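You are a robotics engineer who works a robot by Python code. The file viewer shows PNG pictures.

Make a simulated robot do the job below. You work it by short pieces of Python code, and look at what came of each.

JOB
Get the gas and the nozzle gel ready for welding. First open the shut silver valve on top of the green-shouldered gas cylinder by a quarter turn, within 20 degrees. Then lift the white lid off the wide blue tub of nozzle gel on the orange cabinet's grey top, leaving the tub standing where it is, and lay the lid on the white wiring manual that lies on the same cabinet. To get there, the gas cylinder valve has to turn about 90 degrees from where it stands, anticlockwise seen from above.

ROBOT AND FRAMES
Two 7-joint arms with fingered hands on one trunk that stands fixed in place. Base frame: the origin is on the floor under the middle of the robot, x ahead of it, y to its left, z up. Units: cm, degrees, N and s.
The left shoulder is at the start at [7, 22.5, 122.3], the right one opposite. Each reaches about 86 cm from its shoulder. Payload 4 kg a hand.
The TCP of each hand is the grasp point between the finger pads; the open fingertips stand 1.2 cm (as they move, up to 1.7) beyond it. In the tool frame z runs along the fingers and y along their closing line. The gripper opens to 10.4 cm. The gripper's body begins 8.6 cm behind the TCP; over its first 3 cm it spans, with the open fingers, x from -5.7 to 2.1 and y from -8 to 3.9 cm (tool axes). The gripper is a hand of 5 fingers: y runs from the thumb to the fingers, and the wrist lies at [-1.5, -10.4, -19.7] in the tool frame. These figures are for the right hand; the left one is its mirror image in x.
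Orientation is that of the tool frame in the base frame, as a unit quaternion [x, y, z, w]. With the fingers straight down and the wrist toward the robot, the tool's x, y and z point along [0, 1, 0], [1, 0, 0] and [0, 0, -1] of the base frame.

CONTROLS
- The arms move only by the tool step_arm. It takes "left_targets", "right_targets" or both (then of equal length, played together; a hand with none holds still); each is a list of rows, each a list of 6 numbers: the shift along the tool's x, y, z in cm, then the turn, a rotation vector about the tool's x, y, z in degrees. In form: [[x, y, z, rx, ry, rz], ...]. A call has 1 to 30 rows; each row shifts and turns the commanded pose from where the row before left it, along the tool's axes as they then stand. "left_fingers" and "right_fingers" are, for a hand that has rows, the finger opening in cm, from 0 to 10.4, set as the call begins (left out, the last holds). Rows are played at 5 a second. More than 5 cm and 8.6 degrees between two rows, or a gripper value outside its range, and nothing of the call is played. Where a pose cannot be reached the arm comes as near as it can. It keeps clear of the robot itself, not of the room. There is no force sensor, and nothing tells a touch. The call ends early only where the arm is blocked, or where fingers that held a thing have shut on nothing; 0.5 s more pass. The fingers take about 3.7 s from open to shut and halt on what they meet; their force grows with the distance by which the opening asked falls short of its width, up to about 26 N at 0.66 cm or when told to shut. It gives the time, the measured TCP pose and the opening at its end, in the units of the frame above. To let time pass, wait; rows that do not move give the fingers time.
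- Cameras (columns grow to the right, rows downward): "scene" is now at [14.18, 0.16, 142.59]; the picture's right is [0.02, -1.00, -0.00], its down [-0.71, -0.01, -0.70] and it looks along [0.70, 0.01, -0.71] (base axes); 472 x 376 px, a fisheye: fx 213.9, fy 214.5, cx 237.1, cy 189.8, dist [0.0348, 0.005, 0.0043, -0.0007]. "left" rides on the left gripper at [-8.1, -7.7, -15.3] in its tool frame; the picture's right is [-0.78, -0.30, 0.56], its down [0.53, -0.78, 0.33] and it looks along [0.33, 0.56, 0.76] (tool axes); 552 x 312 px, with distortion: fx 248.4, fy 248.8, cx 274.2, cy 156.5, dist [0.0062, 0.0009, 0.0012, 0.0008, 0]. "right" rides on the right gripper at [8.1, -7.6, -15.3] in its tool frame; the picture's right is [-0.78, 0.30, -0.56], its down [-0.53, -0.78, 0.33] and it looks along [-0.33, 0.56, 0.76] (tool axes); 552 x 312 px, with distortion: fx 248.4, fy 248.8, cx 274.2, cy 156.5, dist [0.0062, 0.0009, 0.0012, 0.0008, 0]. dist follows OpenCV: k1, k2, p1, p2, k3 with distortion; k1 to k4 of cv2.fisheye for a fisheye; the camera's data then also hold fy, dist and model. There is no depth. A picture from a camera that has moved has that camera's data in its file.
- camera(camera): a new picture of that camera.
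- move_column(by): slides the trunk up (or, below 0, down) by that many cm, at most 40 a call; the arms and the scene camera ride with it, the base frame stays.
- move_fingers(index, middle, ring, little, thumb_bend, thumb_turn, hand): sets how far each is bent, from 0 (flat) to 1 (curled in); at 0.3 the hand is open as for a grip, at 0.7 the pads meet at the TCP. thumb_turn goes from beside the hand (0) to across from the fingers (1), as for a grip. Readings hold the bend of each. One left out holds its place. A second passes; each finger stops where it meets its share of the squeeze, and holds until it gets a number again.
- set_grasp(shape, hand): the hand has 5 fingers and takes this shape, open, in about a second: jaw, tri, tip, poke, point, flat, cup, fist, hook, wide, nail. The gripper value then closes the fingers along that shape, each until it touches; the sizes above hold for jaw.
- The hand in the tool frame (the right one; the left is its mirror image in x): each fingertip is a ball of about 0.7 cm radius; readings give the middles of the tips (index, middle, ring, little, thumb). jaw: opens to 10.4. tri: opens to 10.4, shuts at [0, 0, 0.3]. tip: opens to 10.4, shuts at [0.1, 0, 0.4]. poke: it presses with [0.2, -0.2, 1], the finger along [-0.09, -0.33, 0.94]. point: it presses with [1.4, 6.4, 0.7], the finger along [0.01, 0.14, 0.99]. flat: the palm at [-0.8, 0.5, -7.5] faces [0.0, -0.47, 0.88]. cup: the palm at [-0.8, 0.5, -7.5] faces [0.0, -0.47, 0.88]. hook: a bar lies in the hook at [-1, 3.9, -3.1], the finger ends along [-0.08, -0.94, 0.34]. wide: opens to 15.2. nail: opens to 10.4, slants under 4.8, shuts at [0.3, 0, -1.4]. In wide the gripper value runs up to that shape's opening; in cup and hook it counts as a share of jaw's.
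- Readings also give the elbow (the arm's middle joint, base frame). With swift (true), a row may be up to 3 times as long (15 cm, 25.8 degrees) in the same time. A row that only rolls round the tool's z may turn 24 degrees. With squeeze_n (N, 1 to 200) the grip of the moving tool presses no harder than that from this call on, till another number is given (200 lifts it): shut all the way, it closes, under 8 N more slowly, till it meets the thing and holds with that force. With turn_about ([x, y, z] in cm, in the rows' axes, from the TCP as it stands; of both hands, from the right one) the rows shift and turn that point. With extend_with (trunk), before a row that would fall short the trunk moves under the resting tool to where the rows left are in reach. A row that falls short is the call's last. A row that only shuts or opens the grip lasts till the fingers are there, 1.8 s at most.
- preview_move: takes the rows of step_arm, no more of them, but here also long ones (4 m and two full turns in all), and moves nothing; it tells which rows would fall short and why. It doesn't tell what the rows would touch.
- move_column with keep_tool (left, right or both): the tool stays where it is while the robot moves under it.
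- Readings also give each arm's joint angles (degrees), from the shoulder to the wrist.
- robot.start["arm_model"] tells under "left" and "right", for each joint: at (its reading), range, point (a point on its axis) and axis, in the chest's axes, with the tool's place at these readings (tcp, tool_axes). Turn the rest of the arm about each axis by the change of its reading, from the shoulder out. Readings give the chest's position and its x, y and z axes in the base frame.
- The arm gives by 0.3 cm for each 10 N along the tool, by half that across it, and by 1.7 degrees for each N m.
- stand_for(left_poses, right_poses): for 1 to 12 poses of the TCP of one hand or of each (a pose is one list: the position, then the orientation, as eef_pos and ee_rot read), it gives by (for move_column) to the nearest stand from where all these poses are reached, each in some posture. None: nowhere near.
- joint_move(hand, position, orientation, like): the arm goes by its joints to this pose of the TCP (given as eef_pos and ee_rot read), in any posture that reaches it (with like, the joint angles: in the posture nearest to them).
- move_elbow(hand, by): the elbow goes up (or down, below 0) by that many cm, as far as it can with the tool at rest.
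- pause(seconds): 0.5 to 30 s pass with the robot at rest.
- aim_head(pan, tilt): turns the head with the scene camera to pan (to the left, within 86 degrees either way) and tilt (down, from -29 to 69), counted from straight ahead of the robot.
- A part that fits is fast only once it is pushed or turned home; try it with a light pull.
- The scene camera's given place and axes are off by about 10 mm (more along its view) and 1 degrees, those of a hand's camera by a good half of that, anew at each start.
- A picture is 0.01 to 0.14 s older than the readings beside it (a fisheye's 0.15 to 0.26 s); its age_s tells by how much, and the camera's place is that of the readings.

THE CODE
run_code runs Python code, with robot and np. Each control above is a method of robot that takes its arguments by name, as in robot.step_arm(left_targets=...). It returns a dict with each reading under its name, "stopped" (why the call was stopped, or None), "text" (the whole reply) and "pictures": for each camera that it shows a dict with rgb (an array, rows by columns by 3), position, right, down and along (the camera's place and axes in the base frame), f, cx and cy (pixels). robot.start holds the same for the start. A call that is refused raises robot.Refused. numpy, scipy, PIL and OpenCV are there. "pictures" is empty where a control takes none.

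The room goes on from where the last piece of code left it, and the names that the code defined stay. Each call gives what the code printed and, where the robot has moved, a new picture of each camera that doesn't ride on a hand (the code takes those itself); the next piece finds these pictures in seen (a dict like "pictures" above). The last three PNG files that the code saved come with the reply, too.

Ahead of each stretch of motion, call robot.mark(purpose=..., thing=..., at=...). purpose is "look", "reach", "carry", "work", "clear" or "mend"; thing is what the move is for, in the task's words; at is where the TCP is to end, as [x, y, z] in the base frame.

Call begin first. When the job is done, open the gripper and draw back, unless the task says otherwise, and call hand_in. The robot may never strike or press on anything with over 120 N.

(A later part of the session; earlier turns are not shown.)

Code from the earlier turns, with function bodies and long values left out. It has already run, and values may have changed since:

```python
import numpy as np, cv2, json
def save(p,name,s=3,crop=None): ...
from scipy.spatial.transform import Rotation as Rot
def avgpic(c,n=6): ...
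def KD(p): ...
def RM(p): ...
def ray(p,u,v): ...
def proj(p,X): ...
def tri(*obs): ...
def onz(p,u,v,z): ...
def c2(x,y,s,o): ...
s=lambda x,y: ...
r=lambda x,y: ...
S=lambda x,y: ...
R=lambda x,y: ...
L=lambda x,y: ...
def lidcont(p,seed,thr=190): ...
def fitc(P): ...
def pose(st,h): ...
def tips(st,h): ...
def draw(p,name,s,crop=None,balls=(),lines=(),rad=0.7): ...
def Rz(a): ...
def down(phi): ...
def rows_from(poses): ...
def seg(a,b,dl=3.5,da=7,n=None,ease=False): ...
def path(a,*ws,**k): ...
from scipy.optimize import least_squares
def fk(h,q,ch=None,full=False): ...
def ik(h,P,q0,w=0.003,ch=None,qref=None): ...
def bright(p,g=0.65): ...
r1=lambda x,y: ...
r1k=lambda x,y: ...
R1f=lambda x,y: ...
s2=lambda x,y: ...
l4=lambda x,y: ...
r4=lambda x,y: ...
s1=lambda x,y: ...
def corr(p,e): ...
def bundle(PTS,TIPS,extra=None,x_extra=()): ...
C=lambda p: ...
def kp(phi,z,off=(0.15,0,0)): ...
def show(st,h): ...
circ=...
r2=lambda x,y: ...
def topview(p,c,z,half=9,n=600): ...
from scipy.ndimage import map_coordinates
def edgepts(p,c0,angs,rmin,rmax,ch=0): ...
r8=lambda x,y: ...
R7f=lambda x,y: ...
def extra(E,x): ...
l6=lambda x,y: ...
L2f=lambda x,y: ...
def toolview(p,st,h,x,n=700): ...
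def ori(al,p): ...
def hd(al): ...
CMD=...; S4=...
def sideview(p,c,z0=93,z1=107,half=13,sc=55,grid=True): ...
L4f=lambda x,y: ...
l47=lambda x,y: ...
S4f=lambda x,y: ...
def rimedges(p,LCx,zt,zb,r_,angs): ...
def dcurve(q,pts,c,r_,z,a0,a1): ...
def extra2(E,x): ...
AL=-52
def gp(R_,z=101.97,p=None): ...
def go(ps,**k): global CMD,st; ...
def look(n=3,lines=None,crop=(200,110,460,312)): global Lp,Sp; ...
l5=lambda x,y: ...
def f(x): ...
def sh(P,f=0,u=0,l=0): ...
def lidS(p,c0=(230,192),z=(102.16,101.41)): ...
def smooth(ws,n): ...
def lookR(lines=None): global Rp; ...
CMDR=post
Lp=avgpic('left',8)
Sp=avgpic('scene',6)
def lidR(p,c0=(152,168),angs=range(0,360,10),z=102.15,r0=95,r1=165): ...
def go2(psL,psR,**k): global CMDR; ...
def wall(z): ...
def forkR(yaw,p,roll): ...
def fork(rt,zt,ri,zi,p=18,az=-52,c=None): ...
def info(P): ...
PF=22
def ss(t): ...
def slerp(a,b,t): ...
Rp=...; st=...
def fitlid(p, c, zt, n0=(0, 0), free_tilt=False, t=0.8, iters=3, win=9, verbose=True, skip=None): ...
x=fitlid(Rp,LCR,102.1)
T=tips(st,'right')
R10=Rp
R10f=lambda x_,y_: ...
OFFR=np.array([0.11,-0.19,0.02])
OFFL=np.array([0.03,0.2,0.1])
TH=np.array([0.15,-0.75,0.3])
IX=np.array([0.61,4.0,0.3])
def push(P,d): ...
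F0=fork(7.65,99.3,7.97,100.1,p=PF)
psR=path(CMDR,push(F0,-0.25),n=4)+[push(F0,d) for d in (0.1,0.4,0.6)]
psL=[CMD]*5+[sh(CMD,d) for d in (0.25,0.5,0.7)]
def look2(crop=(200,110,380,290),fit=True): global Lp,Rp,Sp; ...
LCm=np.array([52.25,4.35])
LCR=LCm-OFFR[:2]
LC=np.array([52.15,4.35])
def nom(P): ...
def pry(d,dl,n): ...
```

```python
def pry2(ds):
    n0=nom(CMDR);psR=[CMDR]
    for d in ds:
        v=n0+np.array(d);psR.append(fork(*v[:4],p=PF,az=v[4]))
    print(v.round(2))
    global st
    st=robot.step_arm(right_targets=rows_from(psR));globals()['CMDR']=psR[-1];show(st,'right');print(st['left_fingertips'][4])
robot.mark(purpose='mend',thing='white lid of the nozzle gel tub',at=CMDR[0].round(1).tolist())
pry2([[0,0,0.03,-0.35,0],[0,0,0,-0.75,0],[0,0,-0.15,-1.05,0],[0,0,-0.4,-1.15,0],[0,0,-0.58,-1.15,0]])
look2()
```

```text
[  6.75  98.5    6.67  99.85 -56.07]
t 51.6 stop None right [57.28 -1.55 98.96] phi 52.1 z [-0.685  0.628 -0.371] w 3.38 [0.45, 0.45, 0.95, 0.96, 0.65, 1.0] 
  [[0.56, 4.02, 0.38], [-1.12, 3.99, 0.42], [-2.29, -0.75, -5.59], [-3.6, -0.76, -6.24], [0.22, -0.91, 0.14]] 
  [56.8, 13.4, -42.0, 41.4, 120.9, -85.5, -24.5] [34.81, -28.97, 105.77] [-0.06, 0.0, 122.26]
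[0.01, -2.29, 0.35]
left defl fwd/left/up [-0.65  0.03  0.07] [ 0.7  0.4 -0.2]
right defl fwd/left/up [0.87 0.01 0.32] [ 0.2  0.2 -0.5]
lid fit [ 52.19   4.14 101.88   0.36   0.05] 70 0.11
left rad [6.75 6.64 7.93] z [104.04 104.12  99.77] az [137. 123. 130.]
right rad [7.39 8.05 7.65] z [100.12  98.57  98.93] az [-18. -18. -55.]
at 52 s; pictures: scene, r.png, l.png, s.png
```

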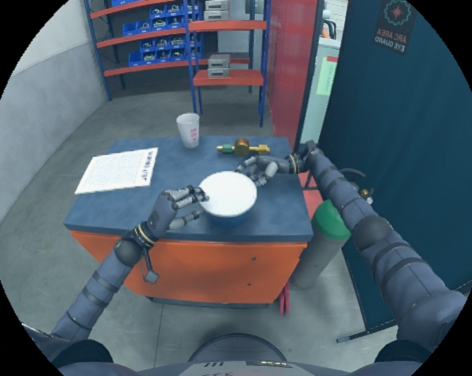

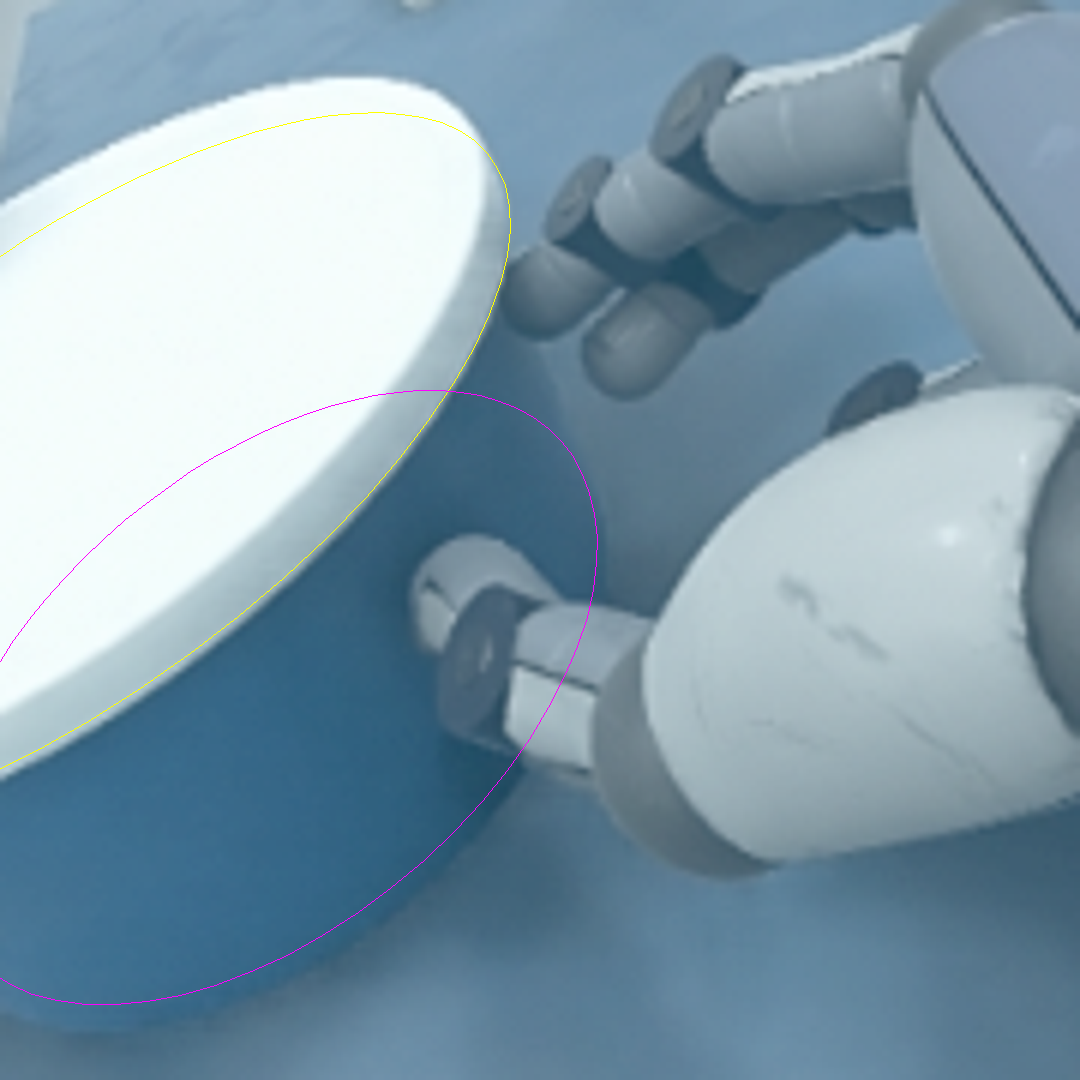

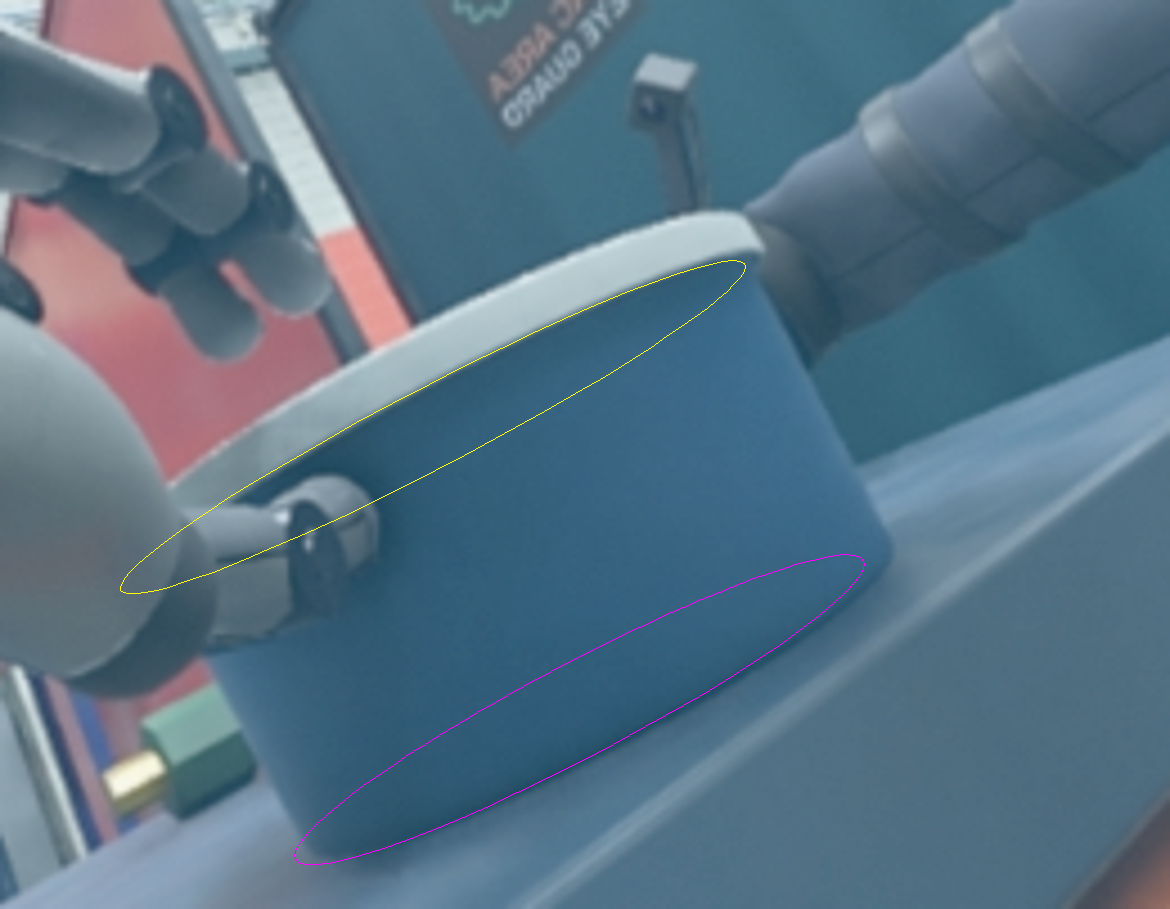

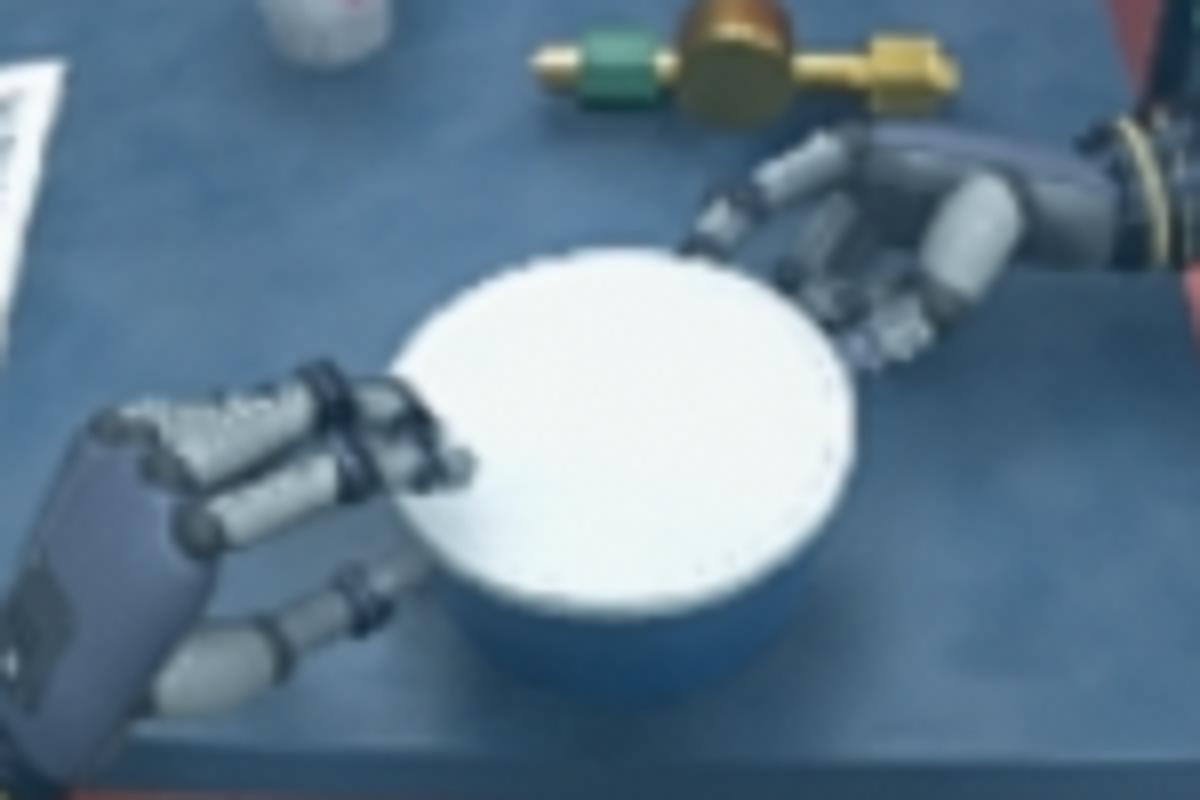

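```python
robot.mark(purpose='work',thing='white lid of the nozzle gel tub',at=CMDR[0].round(1).tolist())
pry2([[0,0,-0.12,0.1,0],[0,-0.05,-0.2,0.25,0],[0,-0.1,-0.22,0.42,0],[0,-0.15,-0.24,0.58,0],[0,-0.2,-0.25,0.75,0]])
look2()
```

```text
[  6.75  98.3    6.42 100.6  -56.07]
t 53.1 stop None right [57.21 -1.54 98.76] phi 53.5 z [-0.642  0.672 -0.37 ] w 4.29 [0.46, 0.45, 0.95, 0.96, 0.6, 0.97] 
  [[0.61, 3.8, 0.44], [-1.12, 3.99, 0.42], [-2.29, -0.75, -5.59], [-3.6, -0.76, -6.24], [0.79, -2.01, 0.37]] 
  [55.1, 11.5, -37.9, 38.2, 123.4, -87.9, -37.3] [34.66, -27.98, 104.83] [-0.01, 0.0, 122.26]
[0.01, -2.62, 0.38]
left defl fwd/left/up [-0.56  0.09  0.01] [ 1.   0.6 -0.1]
right defl fwd/left/up [0.83 0.   0.15] [-0.3  0.7 -0.5]
lid fit [ 51.41   3.75 102.02   0.45  -0.13] 69 0.14
left rad [6.39 6.51 7.76] z [103.97 104.06  99.39] az [130. 115. 123.]
right rad [7.61 8.56 7.71] z [100.6   99.23  98.5 ] az [-17. -14. -58.]
at 53 s; pictures: scene, r.png, l.png, s.png
```

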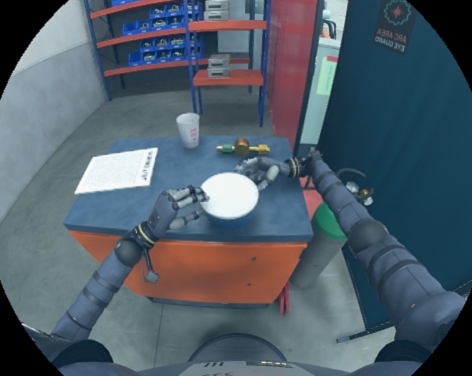

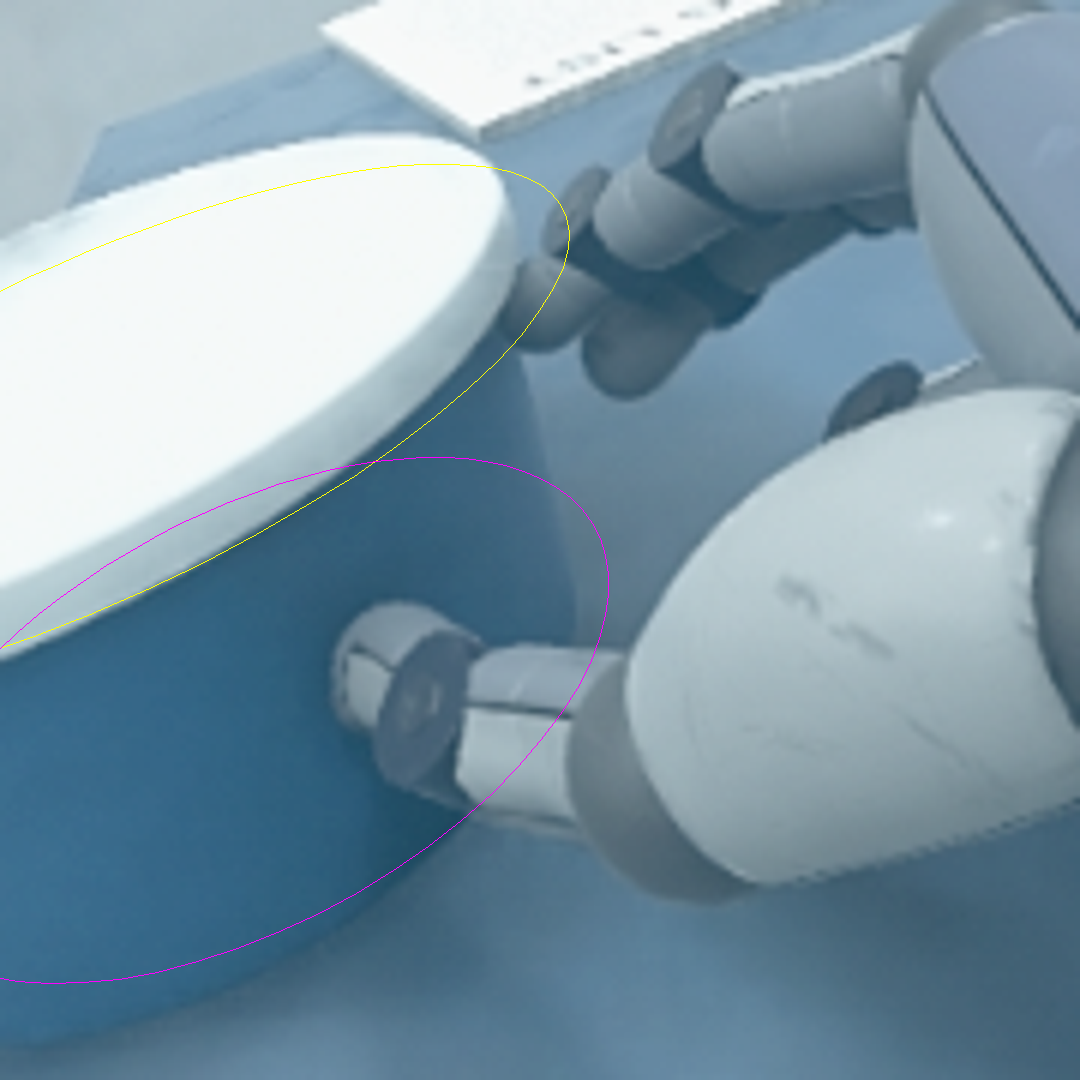

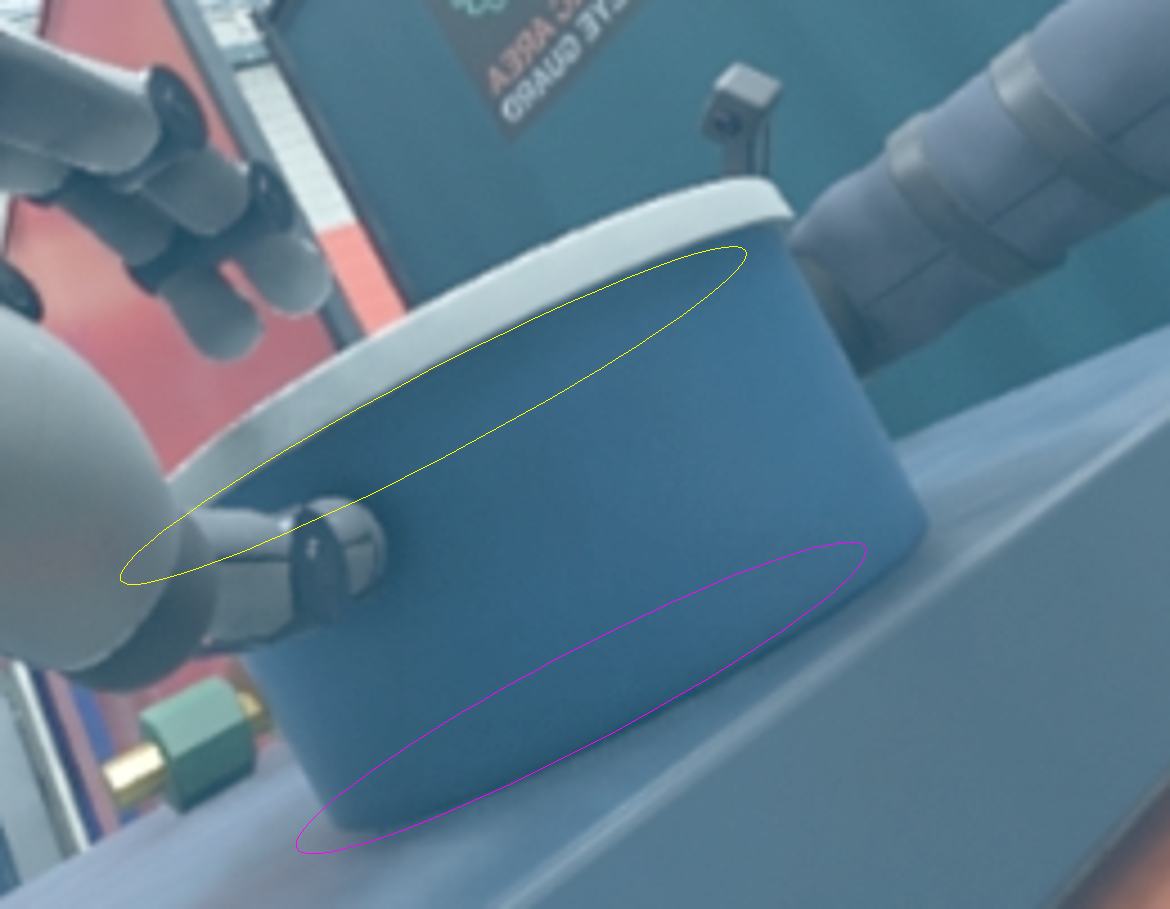

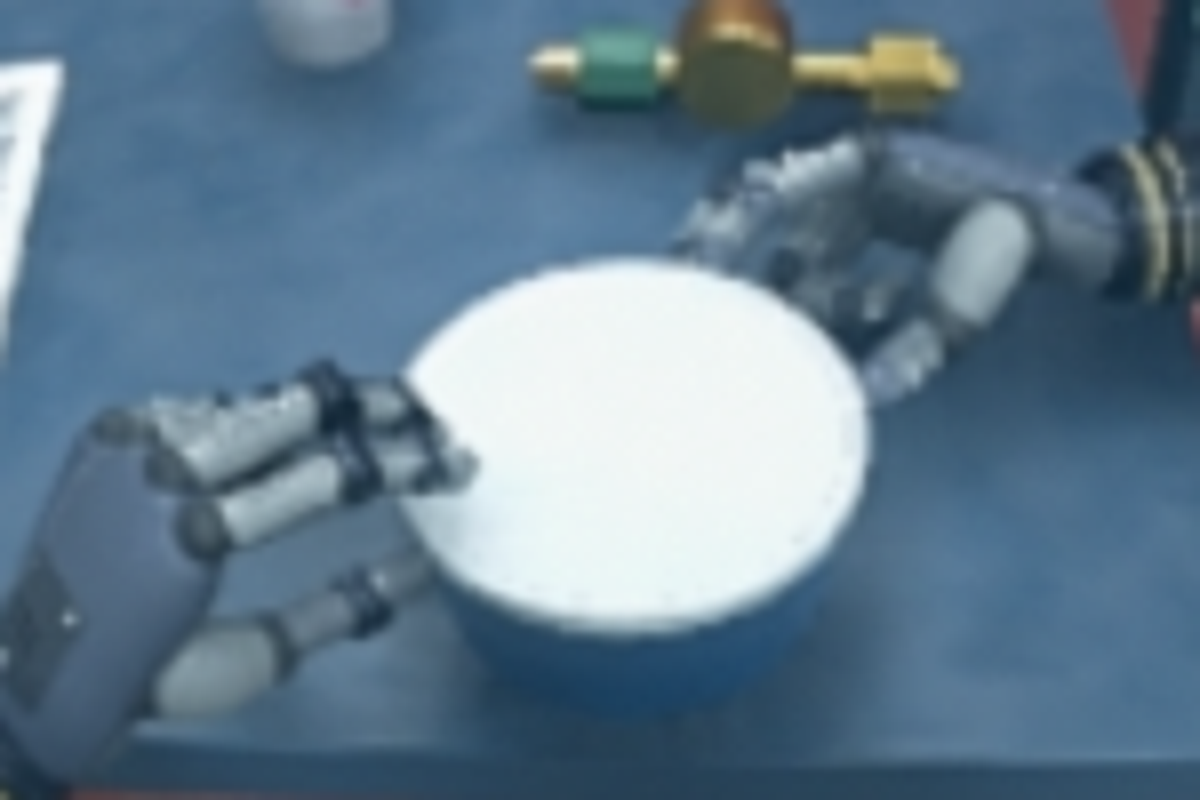

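```python
def pry3(ds,shift):
    global st,CMDR,LCR
    n0=nom(CMDR);psR=[CMDR];c0=LCR.copy()
    for i,d in enumerate(ds):
        LCR=c0+np.array(shift)*(i+1)/len(ds);v=n0+np.array(d);psR.append(fork(*v[:4],p=PF,az=v[4]))
    print(v.round(2))
    st=robot.step_arm(right_targets=rows_from(psR));CMDR=psR[-1];show(st,'right');print(st['left_fingertips'][4])
pry3([np.array([0,-0.2,-0.03,0.55,0])*t for t in (0.25,0.5,0.75,1)],0.45*hd(38)[:2])
LCm=np.array([51.7,3.95]);LC=LCm.copy()
look2()
```

```text
[  6.75  98.1    6.39 101.15 -56.07]
t 54.4 stop None right [57.22 -1.37 98.77] phi 52.3 z [-0.547  0.746 -0.379] w 4.89 [0.44, 0.45, 0.95, 0.96, 0.6, 0.97] 
  [[0.48, 4.09, 0.31], [-1.12, 3.99, 0.42], [-2.29, -0.75, -5.59], [-3.6, -0.76, -6.24], [0.65, -2.32, 0.42]] 
  [51.3, 11.7, -33.5, 41.4, 124.9, -85.8, -46.9] [33.26, -28.16, 103.25] [-0.05, -0.03, 122.22]
[0.11, -1.74, 0.24]
left defl fwd/left/up [-0.56  0.08  0.05] [ 0.8  0.4 -0.1]
right defl fwd/left/up [ 0.66 -0.25  0.22] [-0.7  0.5 -0. ]
lid fit [ 51.53   3.15 102.54   3.83  -3.05] 62 0.41
left rad [6.96 7.12 8.23] z [104.02 104.1  100.31] az [127. 114. 121.]
right rad [7.47 8.36 6.96] z [101.29 100.01  97.79] az [-13. -10. -56.]
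at 55 s; pictures: scene, r.png, l.png, s.png
```

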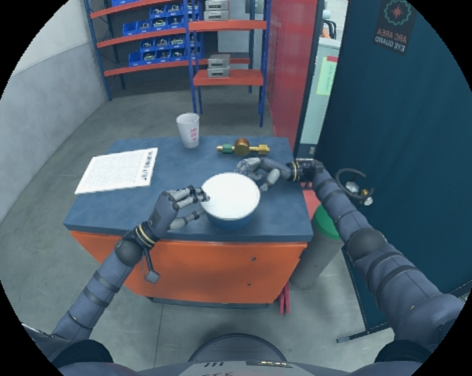

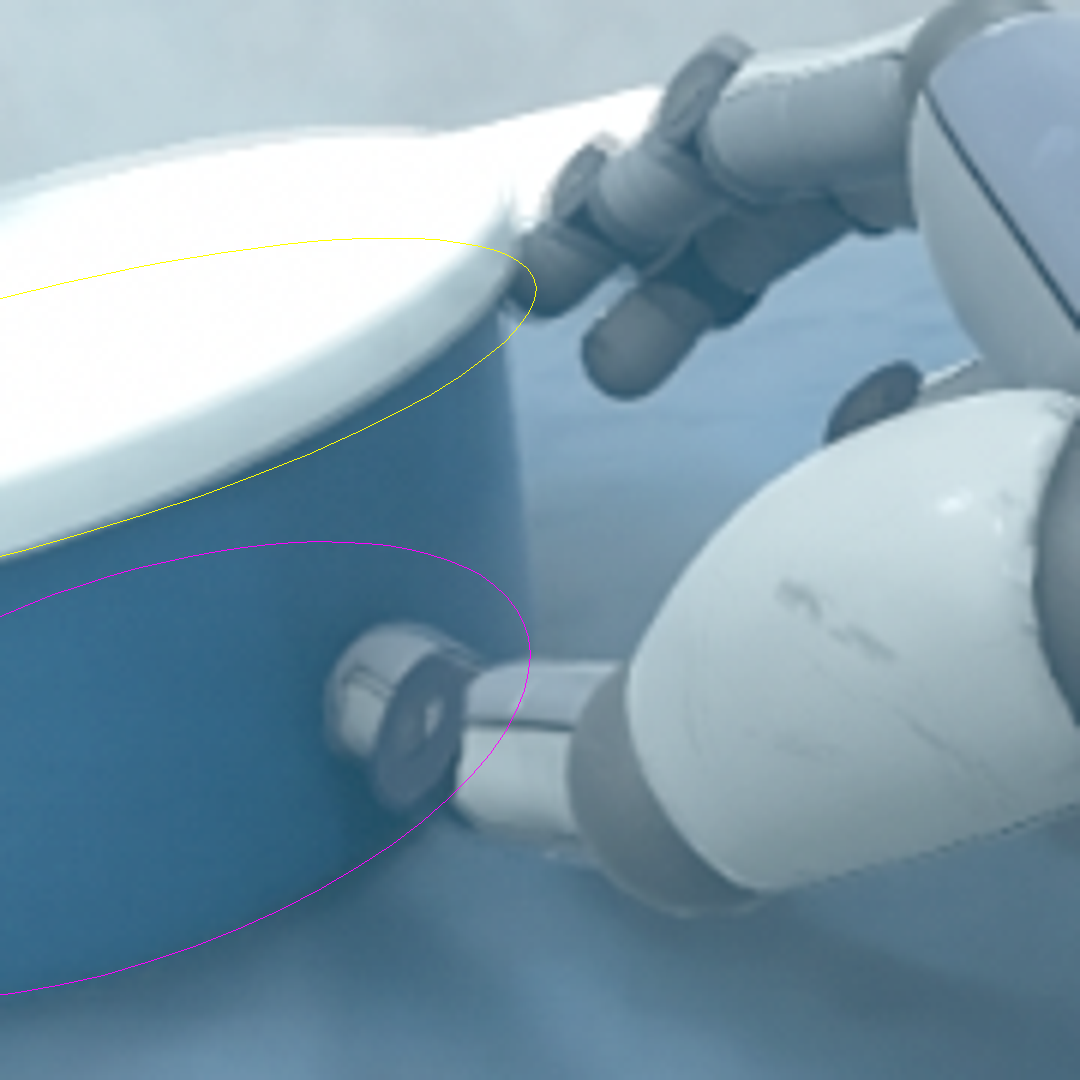

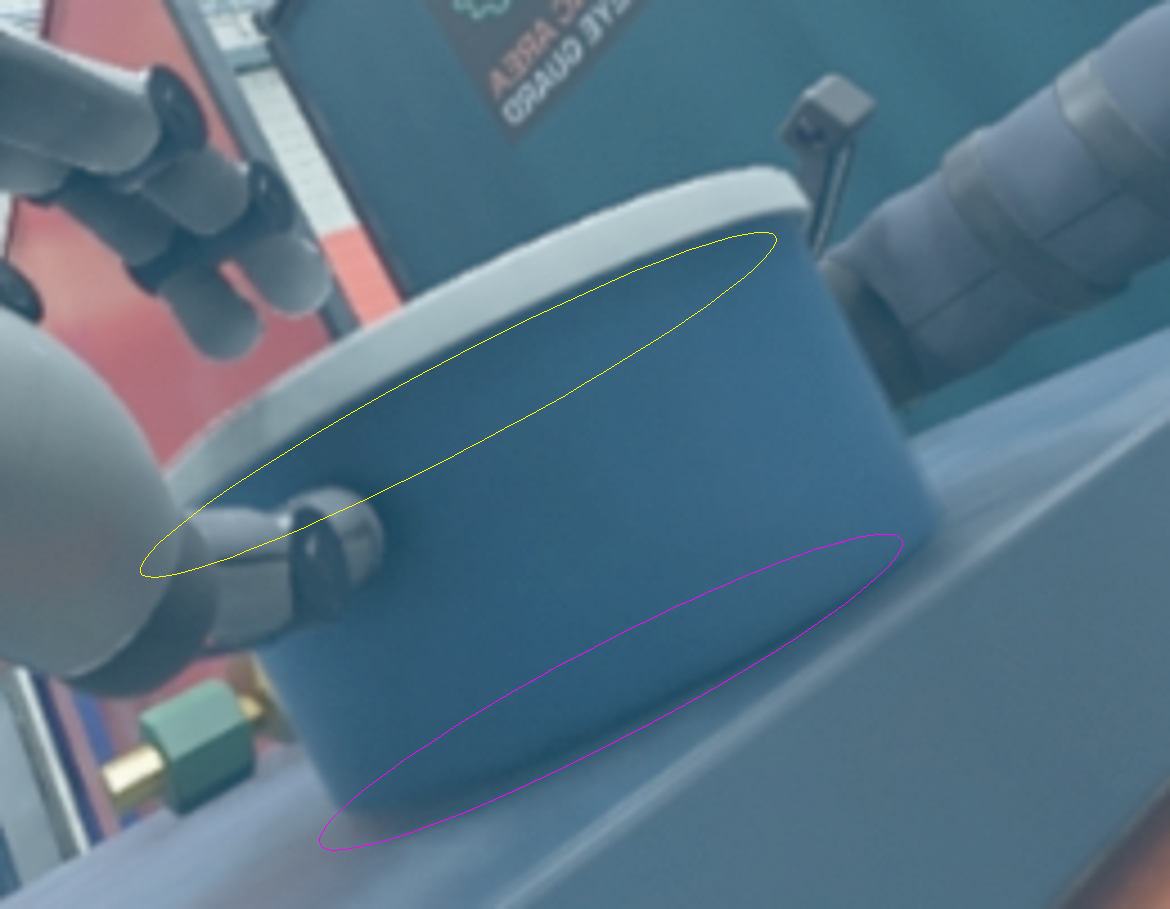

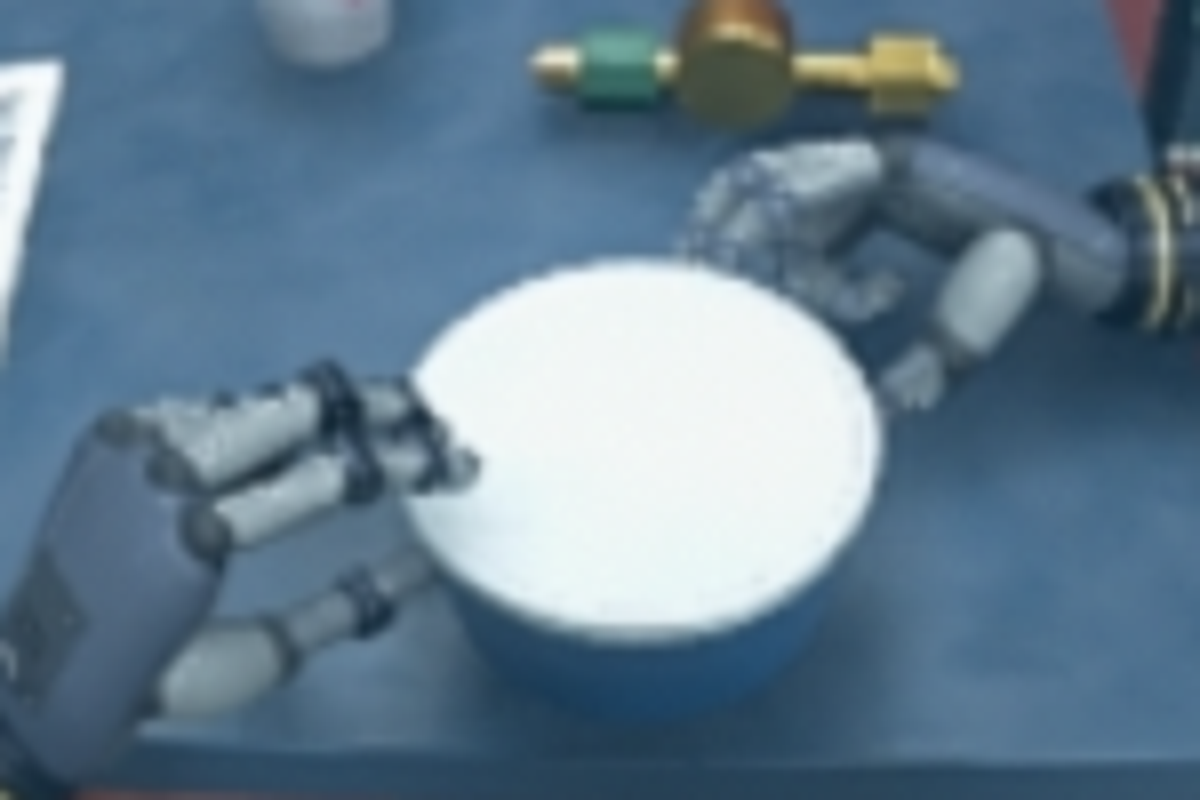

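```python
def avgpic(c,n=1):
    ps=[robot.camera(camera=c)['pictures'][c] for i in range(min(n,NAVG))]
    p=dict(ps[-1]); p['rgb']=np.mean([q['rgb'].astype(float) for q in ps],0).round().astype(np.uint8); return p
NAVG=1
st=robot.pause(seconds=0.5);show(st,'left');show(st,'right')
look2(crop=(150,90,380,312));fitlid(Sp,LC,102.3,free_tilt=True)
```

```text
t 55.9 stop None left [ 47.44   9.71 102.  ] phi -52.6 z [ 0.592 -0.759 -0.27 ] w 2.99 [0.58, 0.59, 0.95, 0.96, 0.58, 1.0] 
  [[-0.78, 2.16, 0.4], [0.85, 2.25, 0.42], [2.5, -0.77, -5.64], [3.66, -0.97, -6.23], [-0.06, -2.19, 0.3]] 
  [-3.5, 35.3, -17.0, 114.3, -24.6, 27.7, 63.3] [7.09, 41.24, 95.09] [-0.01, -0.01, 122.22]
t 55.9 stop None right [57.23 -1.13 98.63] phi 52.1 z [-0.546  0.749 -0.375] w 6.8 [0.42, 0.45, 0.95, 0.96, 0.43, 0.94] 
  [[0.89, 4.5, 0.28], [-1.12, 3.99, 0.42], [-2.29, -0.75, -5.59], [-3.6, -0.76, -6.24], [1.17, -3.85, 0.43]] 
  [50.9, 11.6, -33.5, 42.0, 124.9, -85.3, -46.9] [33.27, -28.06, 102.87] [-0.01, -0.01, 122.22]
left defl fwd/left/up [-0.32  0.01 -0.  ] [ 0.6  0.3 -0.1]
right defl fwd/left/up [ 0.48 -0.1   0.08] [-0.4  0.5 -0.1]
lid fit [ 50.92   2.82 102.36   3.09  -2.24] 63 0.18
left rad [6.64 6.96 8.  ] z [103.97 104.05  99.81] az [122. 108. 118.]
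right rad [7.9  8.9  7.11] z [101.71  99.89  97.16] az [ -7.  -6. -62.]
lid fit [ 50.98   2.49 102.1    1.96   0.96] 72 0.15
at 57 s; pictures: scene, r.png, l.png, s.png
```

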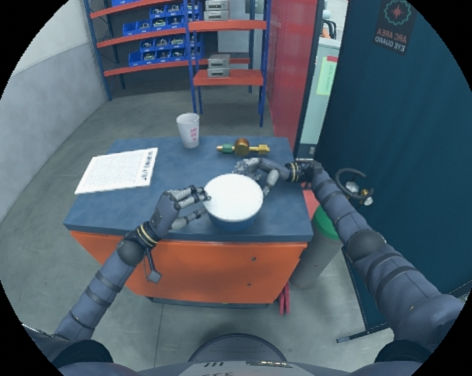

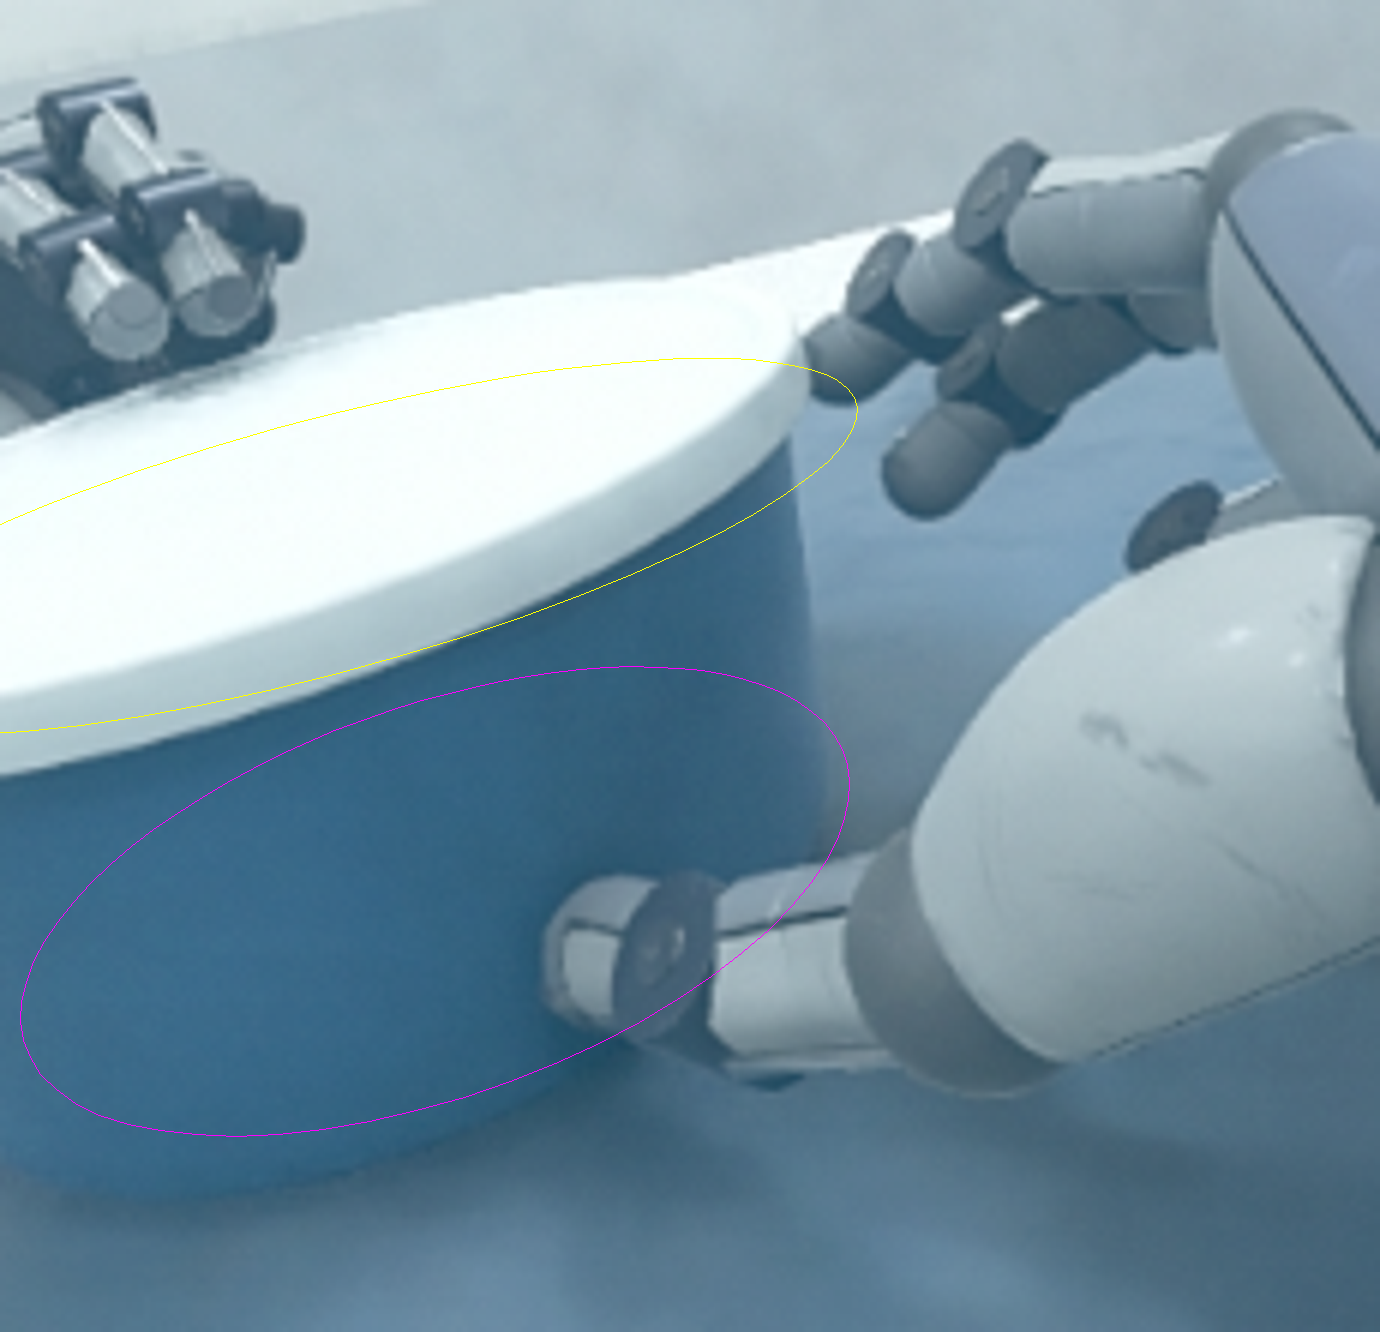

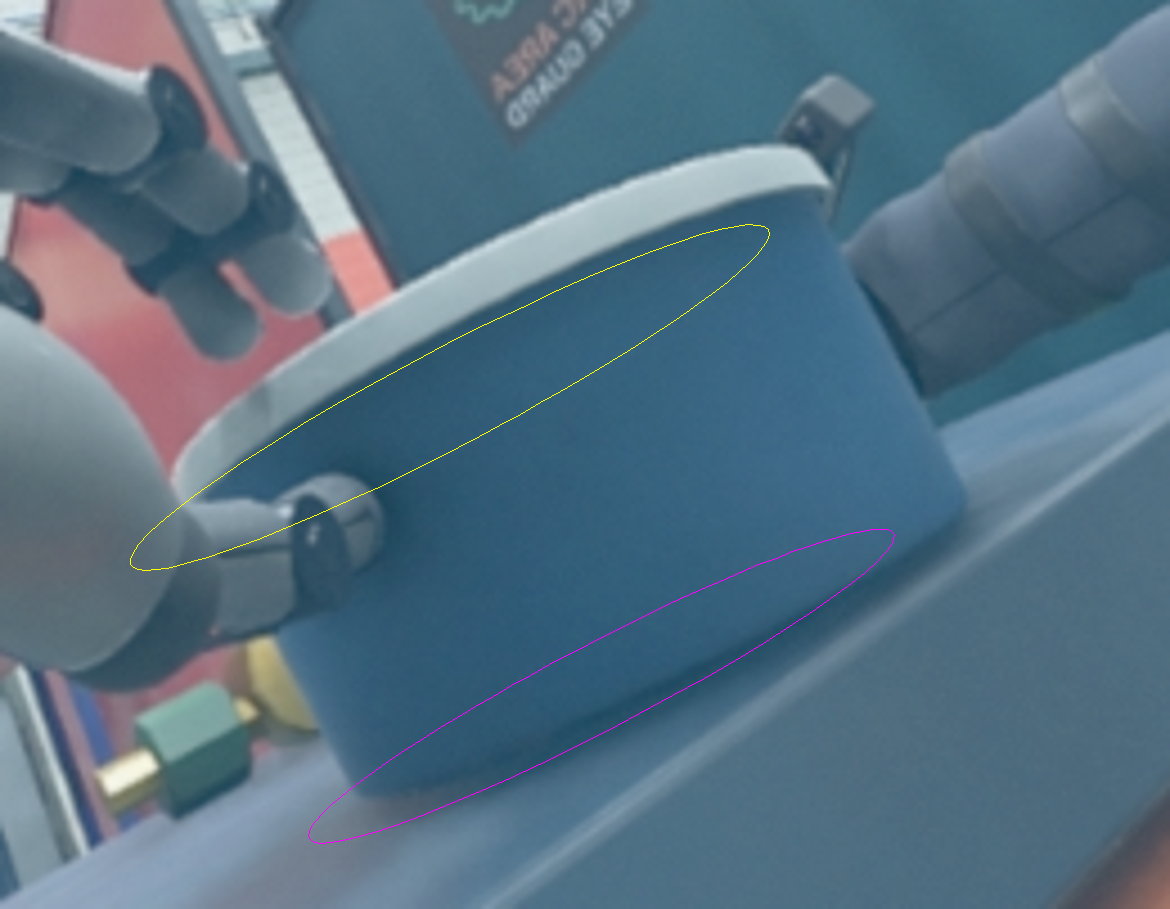

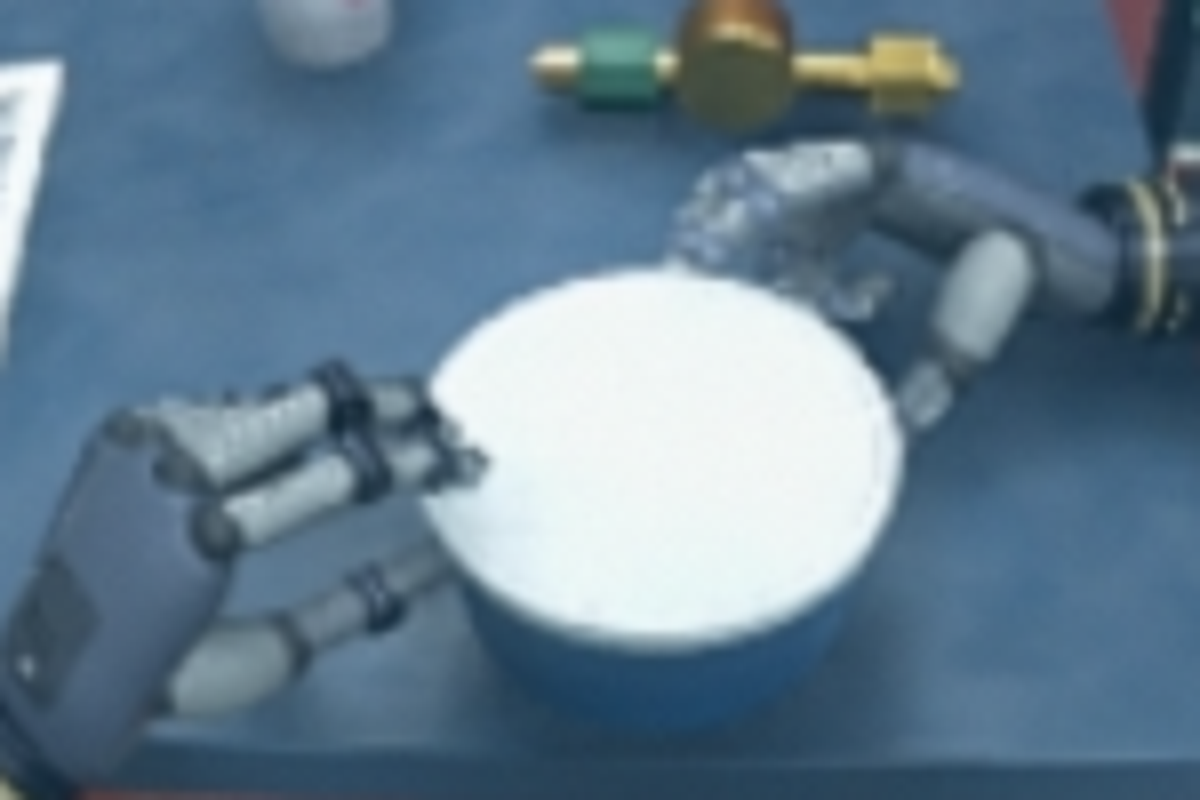

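```python
robot.mark(purpose='mend',thing='blue tub of nozzle gel',at=push(CMDR,-2.2)[0].round(1).tolist())
ts=[0.12,0.25,0.4,0.58,0.78,1]
go2([CMD]+[sh(CMD,-0.9*min(1,1.3*t),0) for t in ts],[CMDR]+[sh(CMDR,2.0*t,-0.3*min(1,2*t)) for t in ts])
look2(crop=(150,90,380,312));fitlid(Sp,[51,2.8],102.1)
```

```text
t 58.8 stop None left [ 47.06  10.2  102.05] phi -52.3 z [ 0.595 -0.761 -0.258] w 2.93 [0.58, 0.59, 0.95, 0.96, 0.59, 1.0] 
  [[-0.78, 2.16, 0.4], [0.85, 2.25, 0.42], [2.5, -0.77, -5.64], [3.66, -0.97, -6.23], [-0.01, -2.27, 0.27]] 
  [-4.8, 35.0, -15.8, 114.5, -24.0, 28.9, 62.6] [6.71, 40.8, 95.02] [-0.05, -0.01, 122.22]
cmd [ 47.04   9.96 101.9 ]
t 58.8 stop None right [58.17 -2.24 98.28] phi 51.6 z [-0.542  0.756 -0.366] w 8.21 [0.45, 0.45, 0.95, 0.96, 0.38, 0.92] 
  [[0.59, 4.05, 0.4], [-1.12, 3.99, 0.42], [-2.29, -0.75, -5.59], [-3.6, -0.76, -6.24], [1.32, -5.79, 0.18]] 
  [53.7, 10.2, -32.8, 34.2, 125.1, -88.8, -50.4] [34.21, -27.44, 104.46] [-0.05, -0.01, 122.22]
cmdR [58.14 -2.08 98.23]
left defl fwd/left/up [-0.04  0.02  0.05] [-0.  -0.1  0. ]
right defl fwd/left/up [-0.07 -0.04  0.03] [ 0.4  0.4 -0.3]
lid fit [ 50.78   2.46 102.04   0.3    0.12] 60 0.17
left rad [7.52 7.87 8.9 ] z [104.03 104.12  99.79] az [120. 108. 116.]
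right rad [ 9.04 10.08  9.13] z [100.88  99.59  95.87] az [-12. -10. -68.]
lid fit [ 50.94   2.2  101.74   0.     0.  ] 74 0.22
at 59 s; pictures: scene, r.png, l.png, s.png
```

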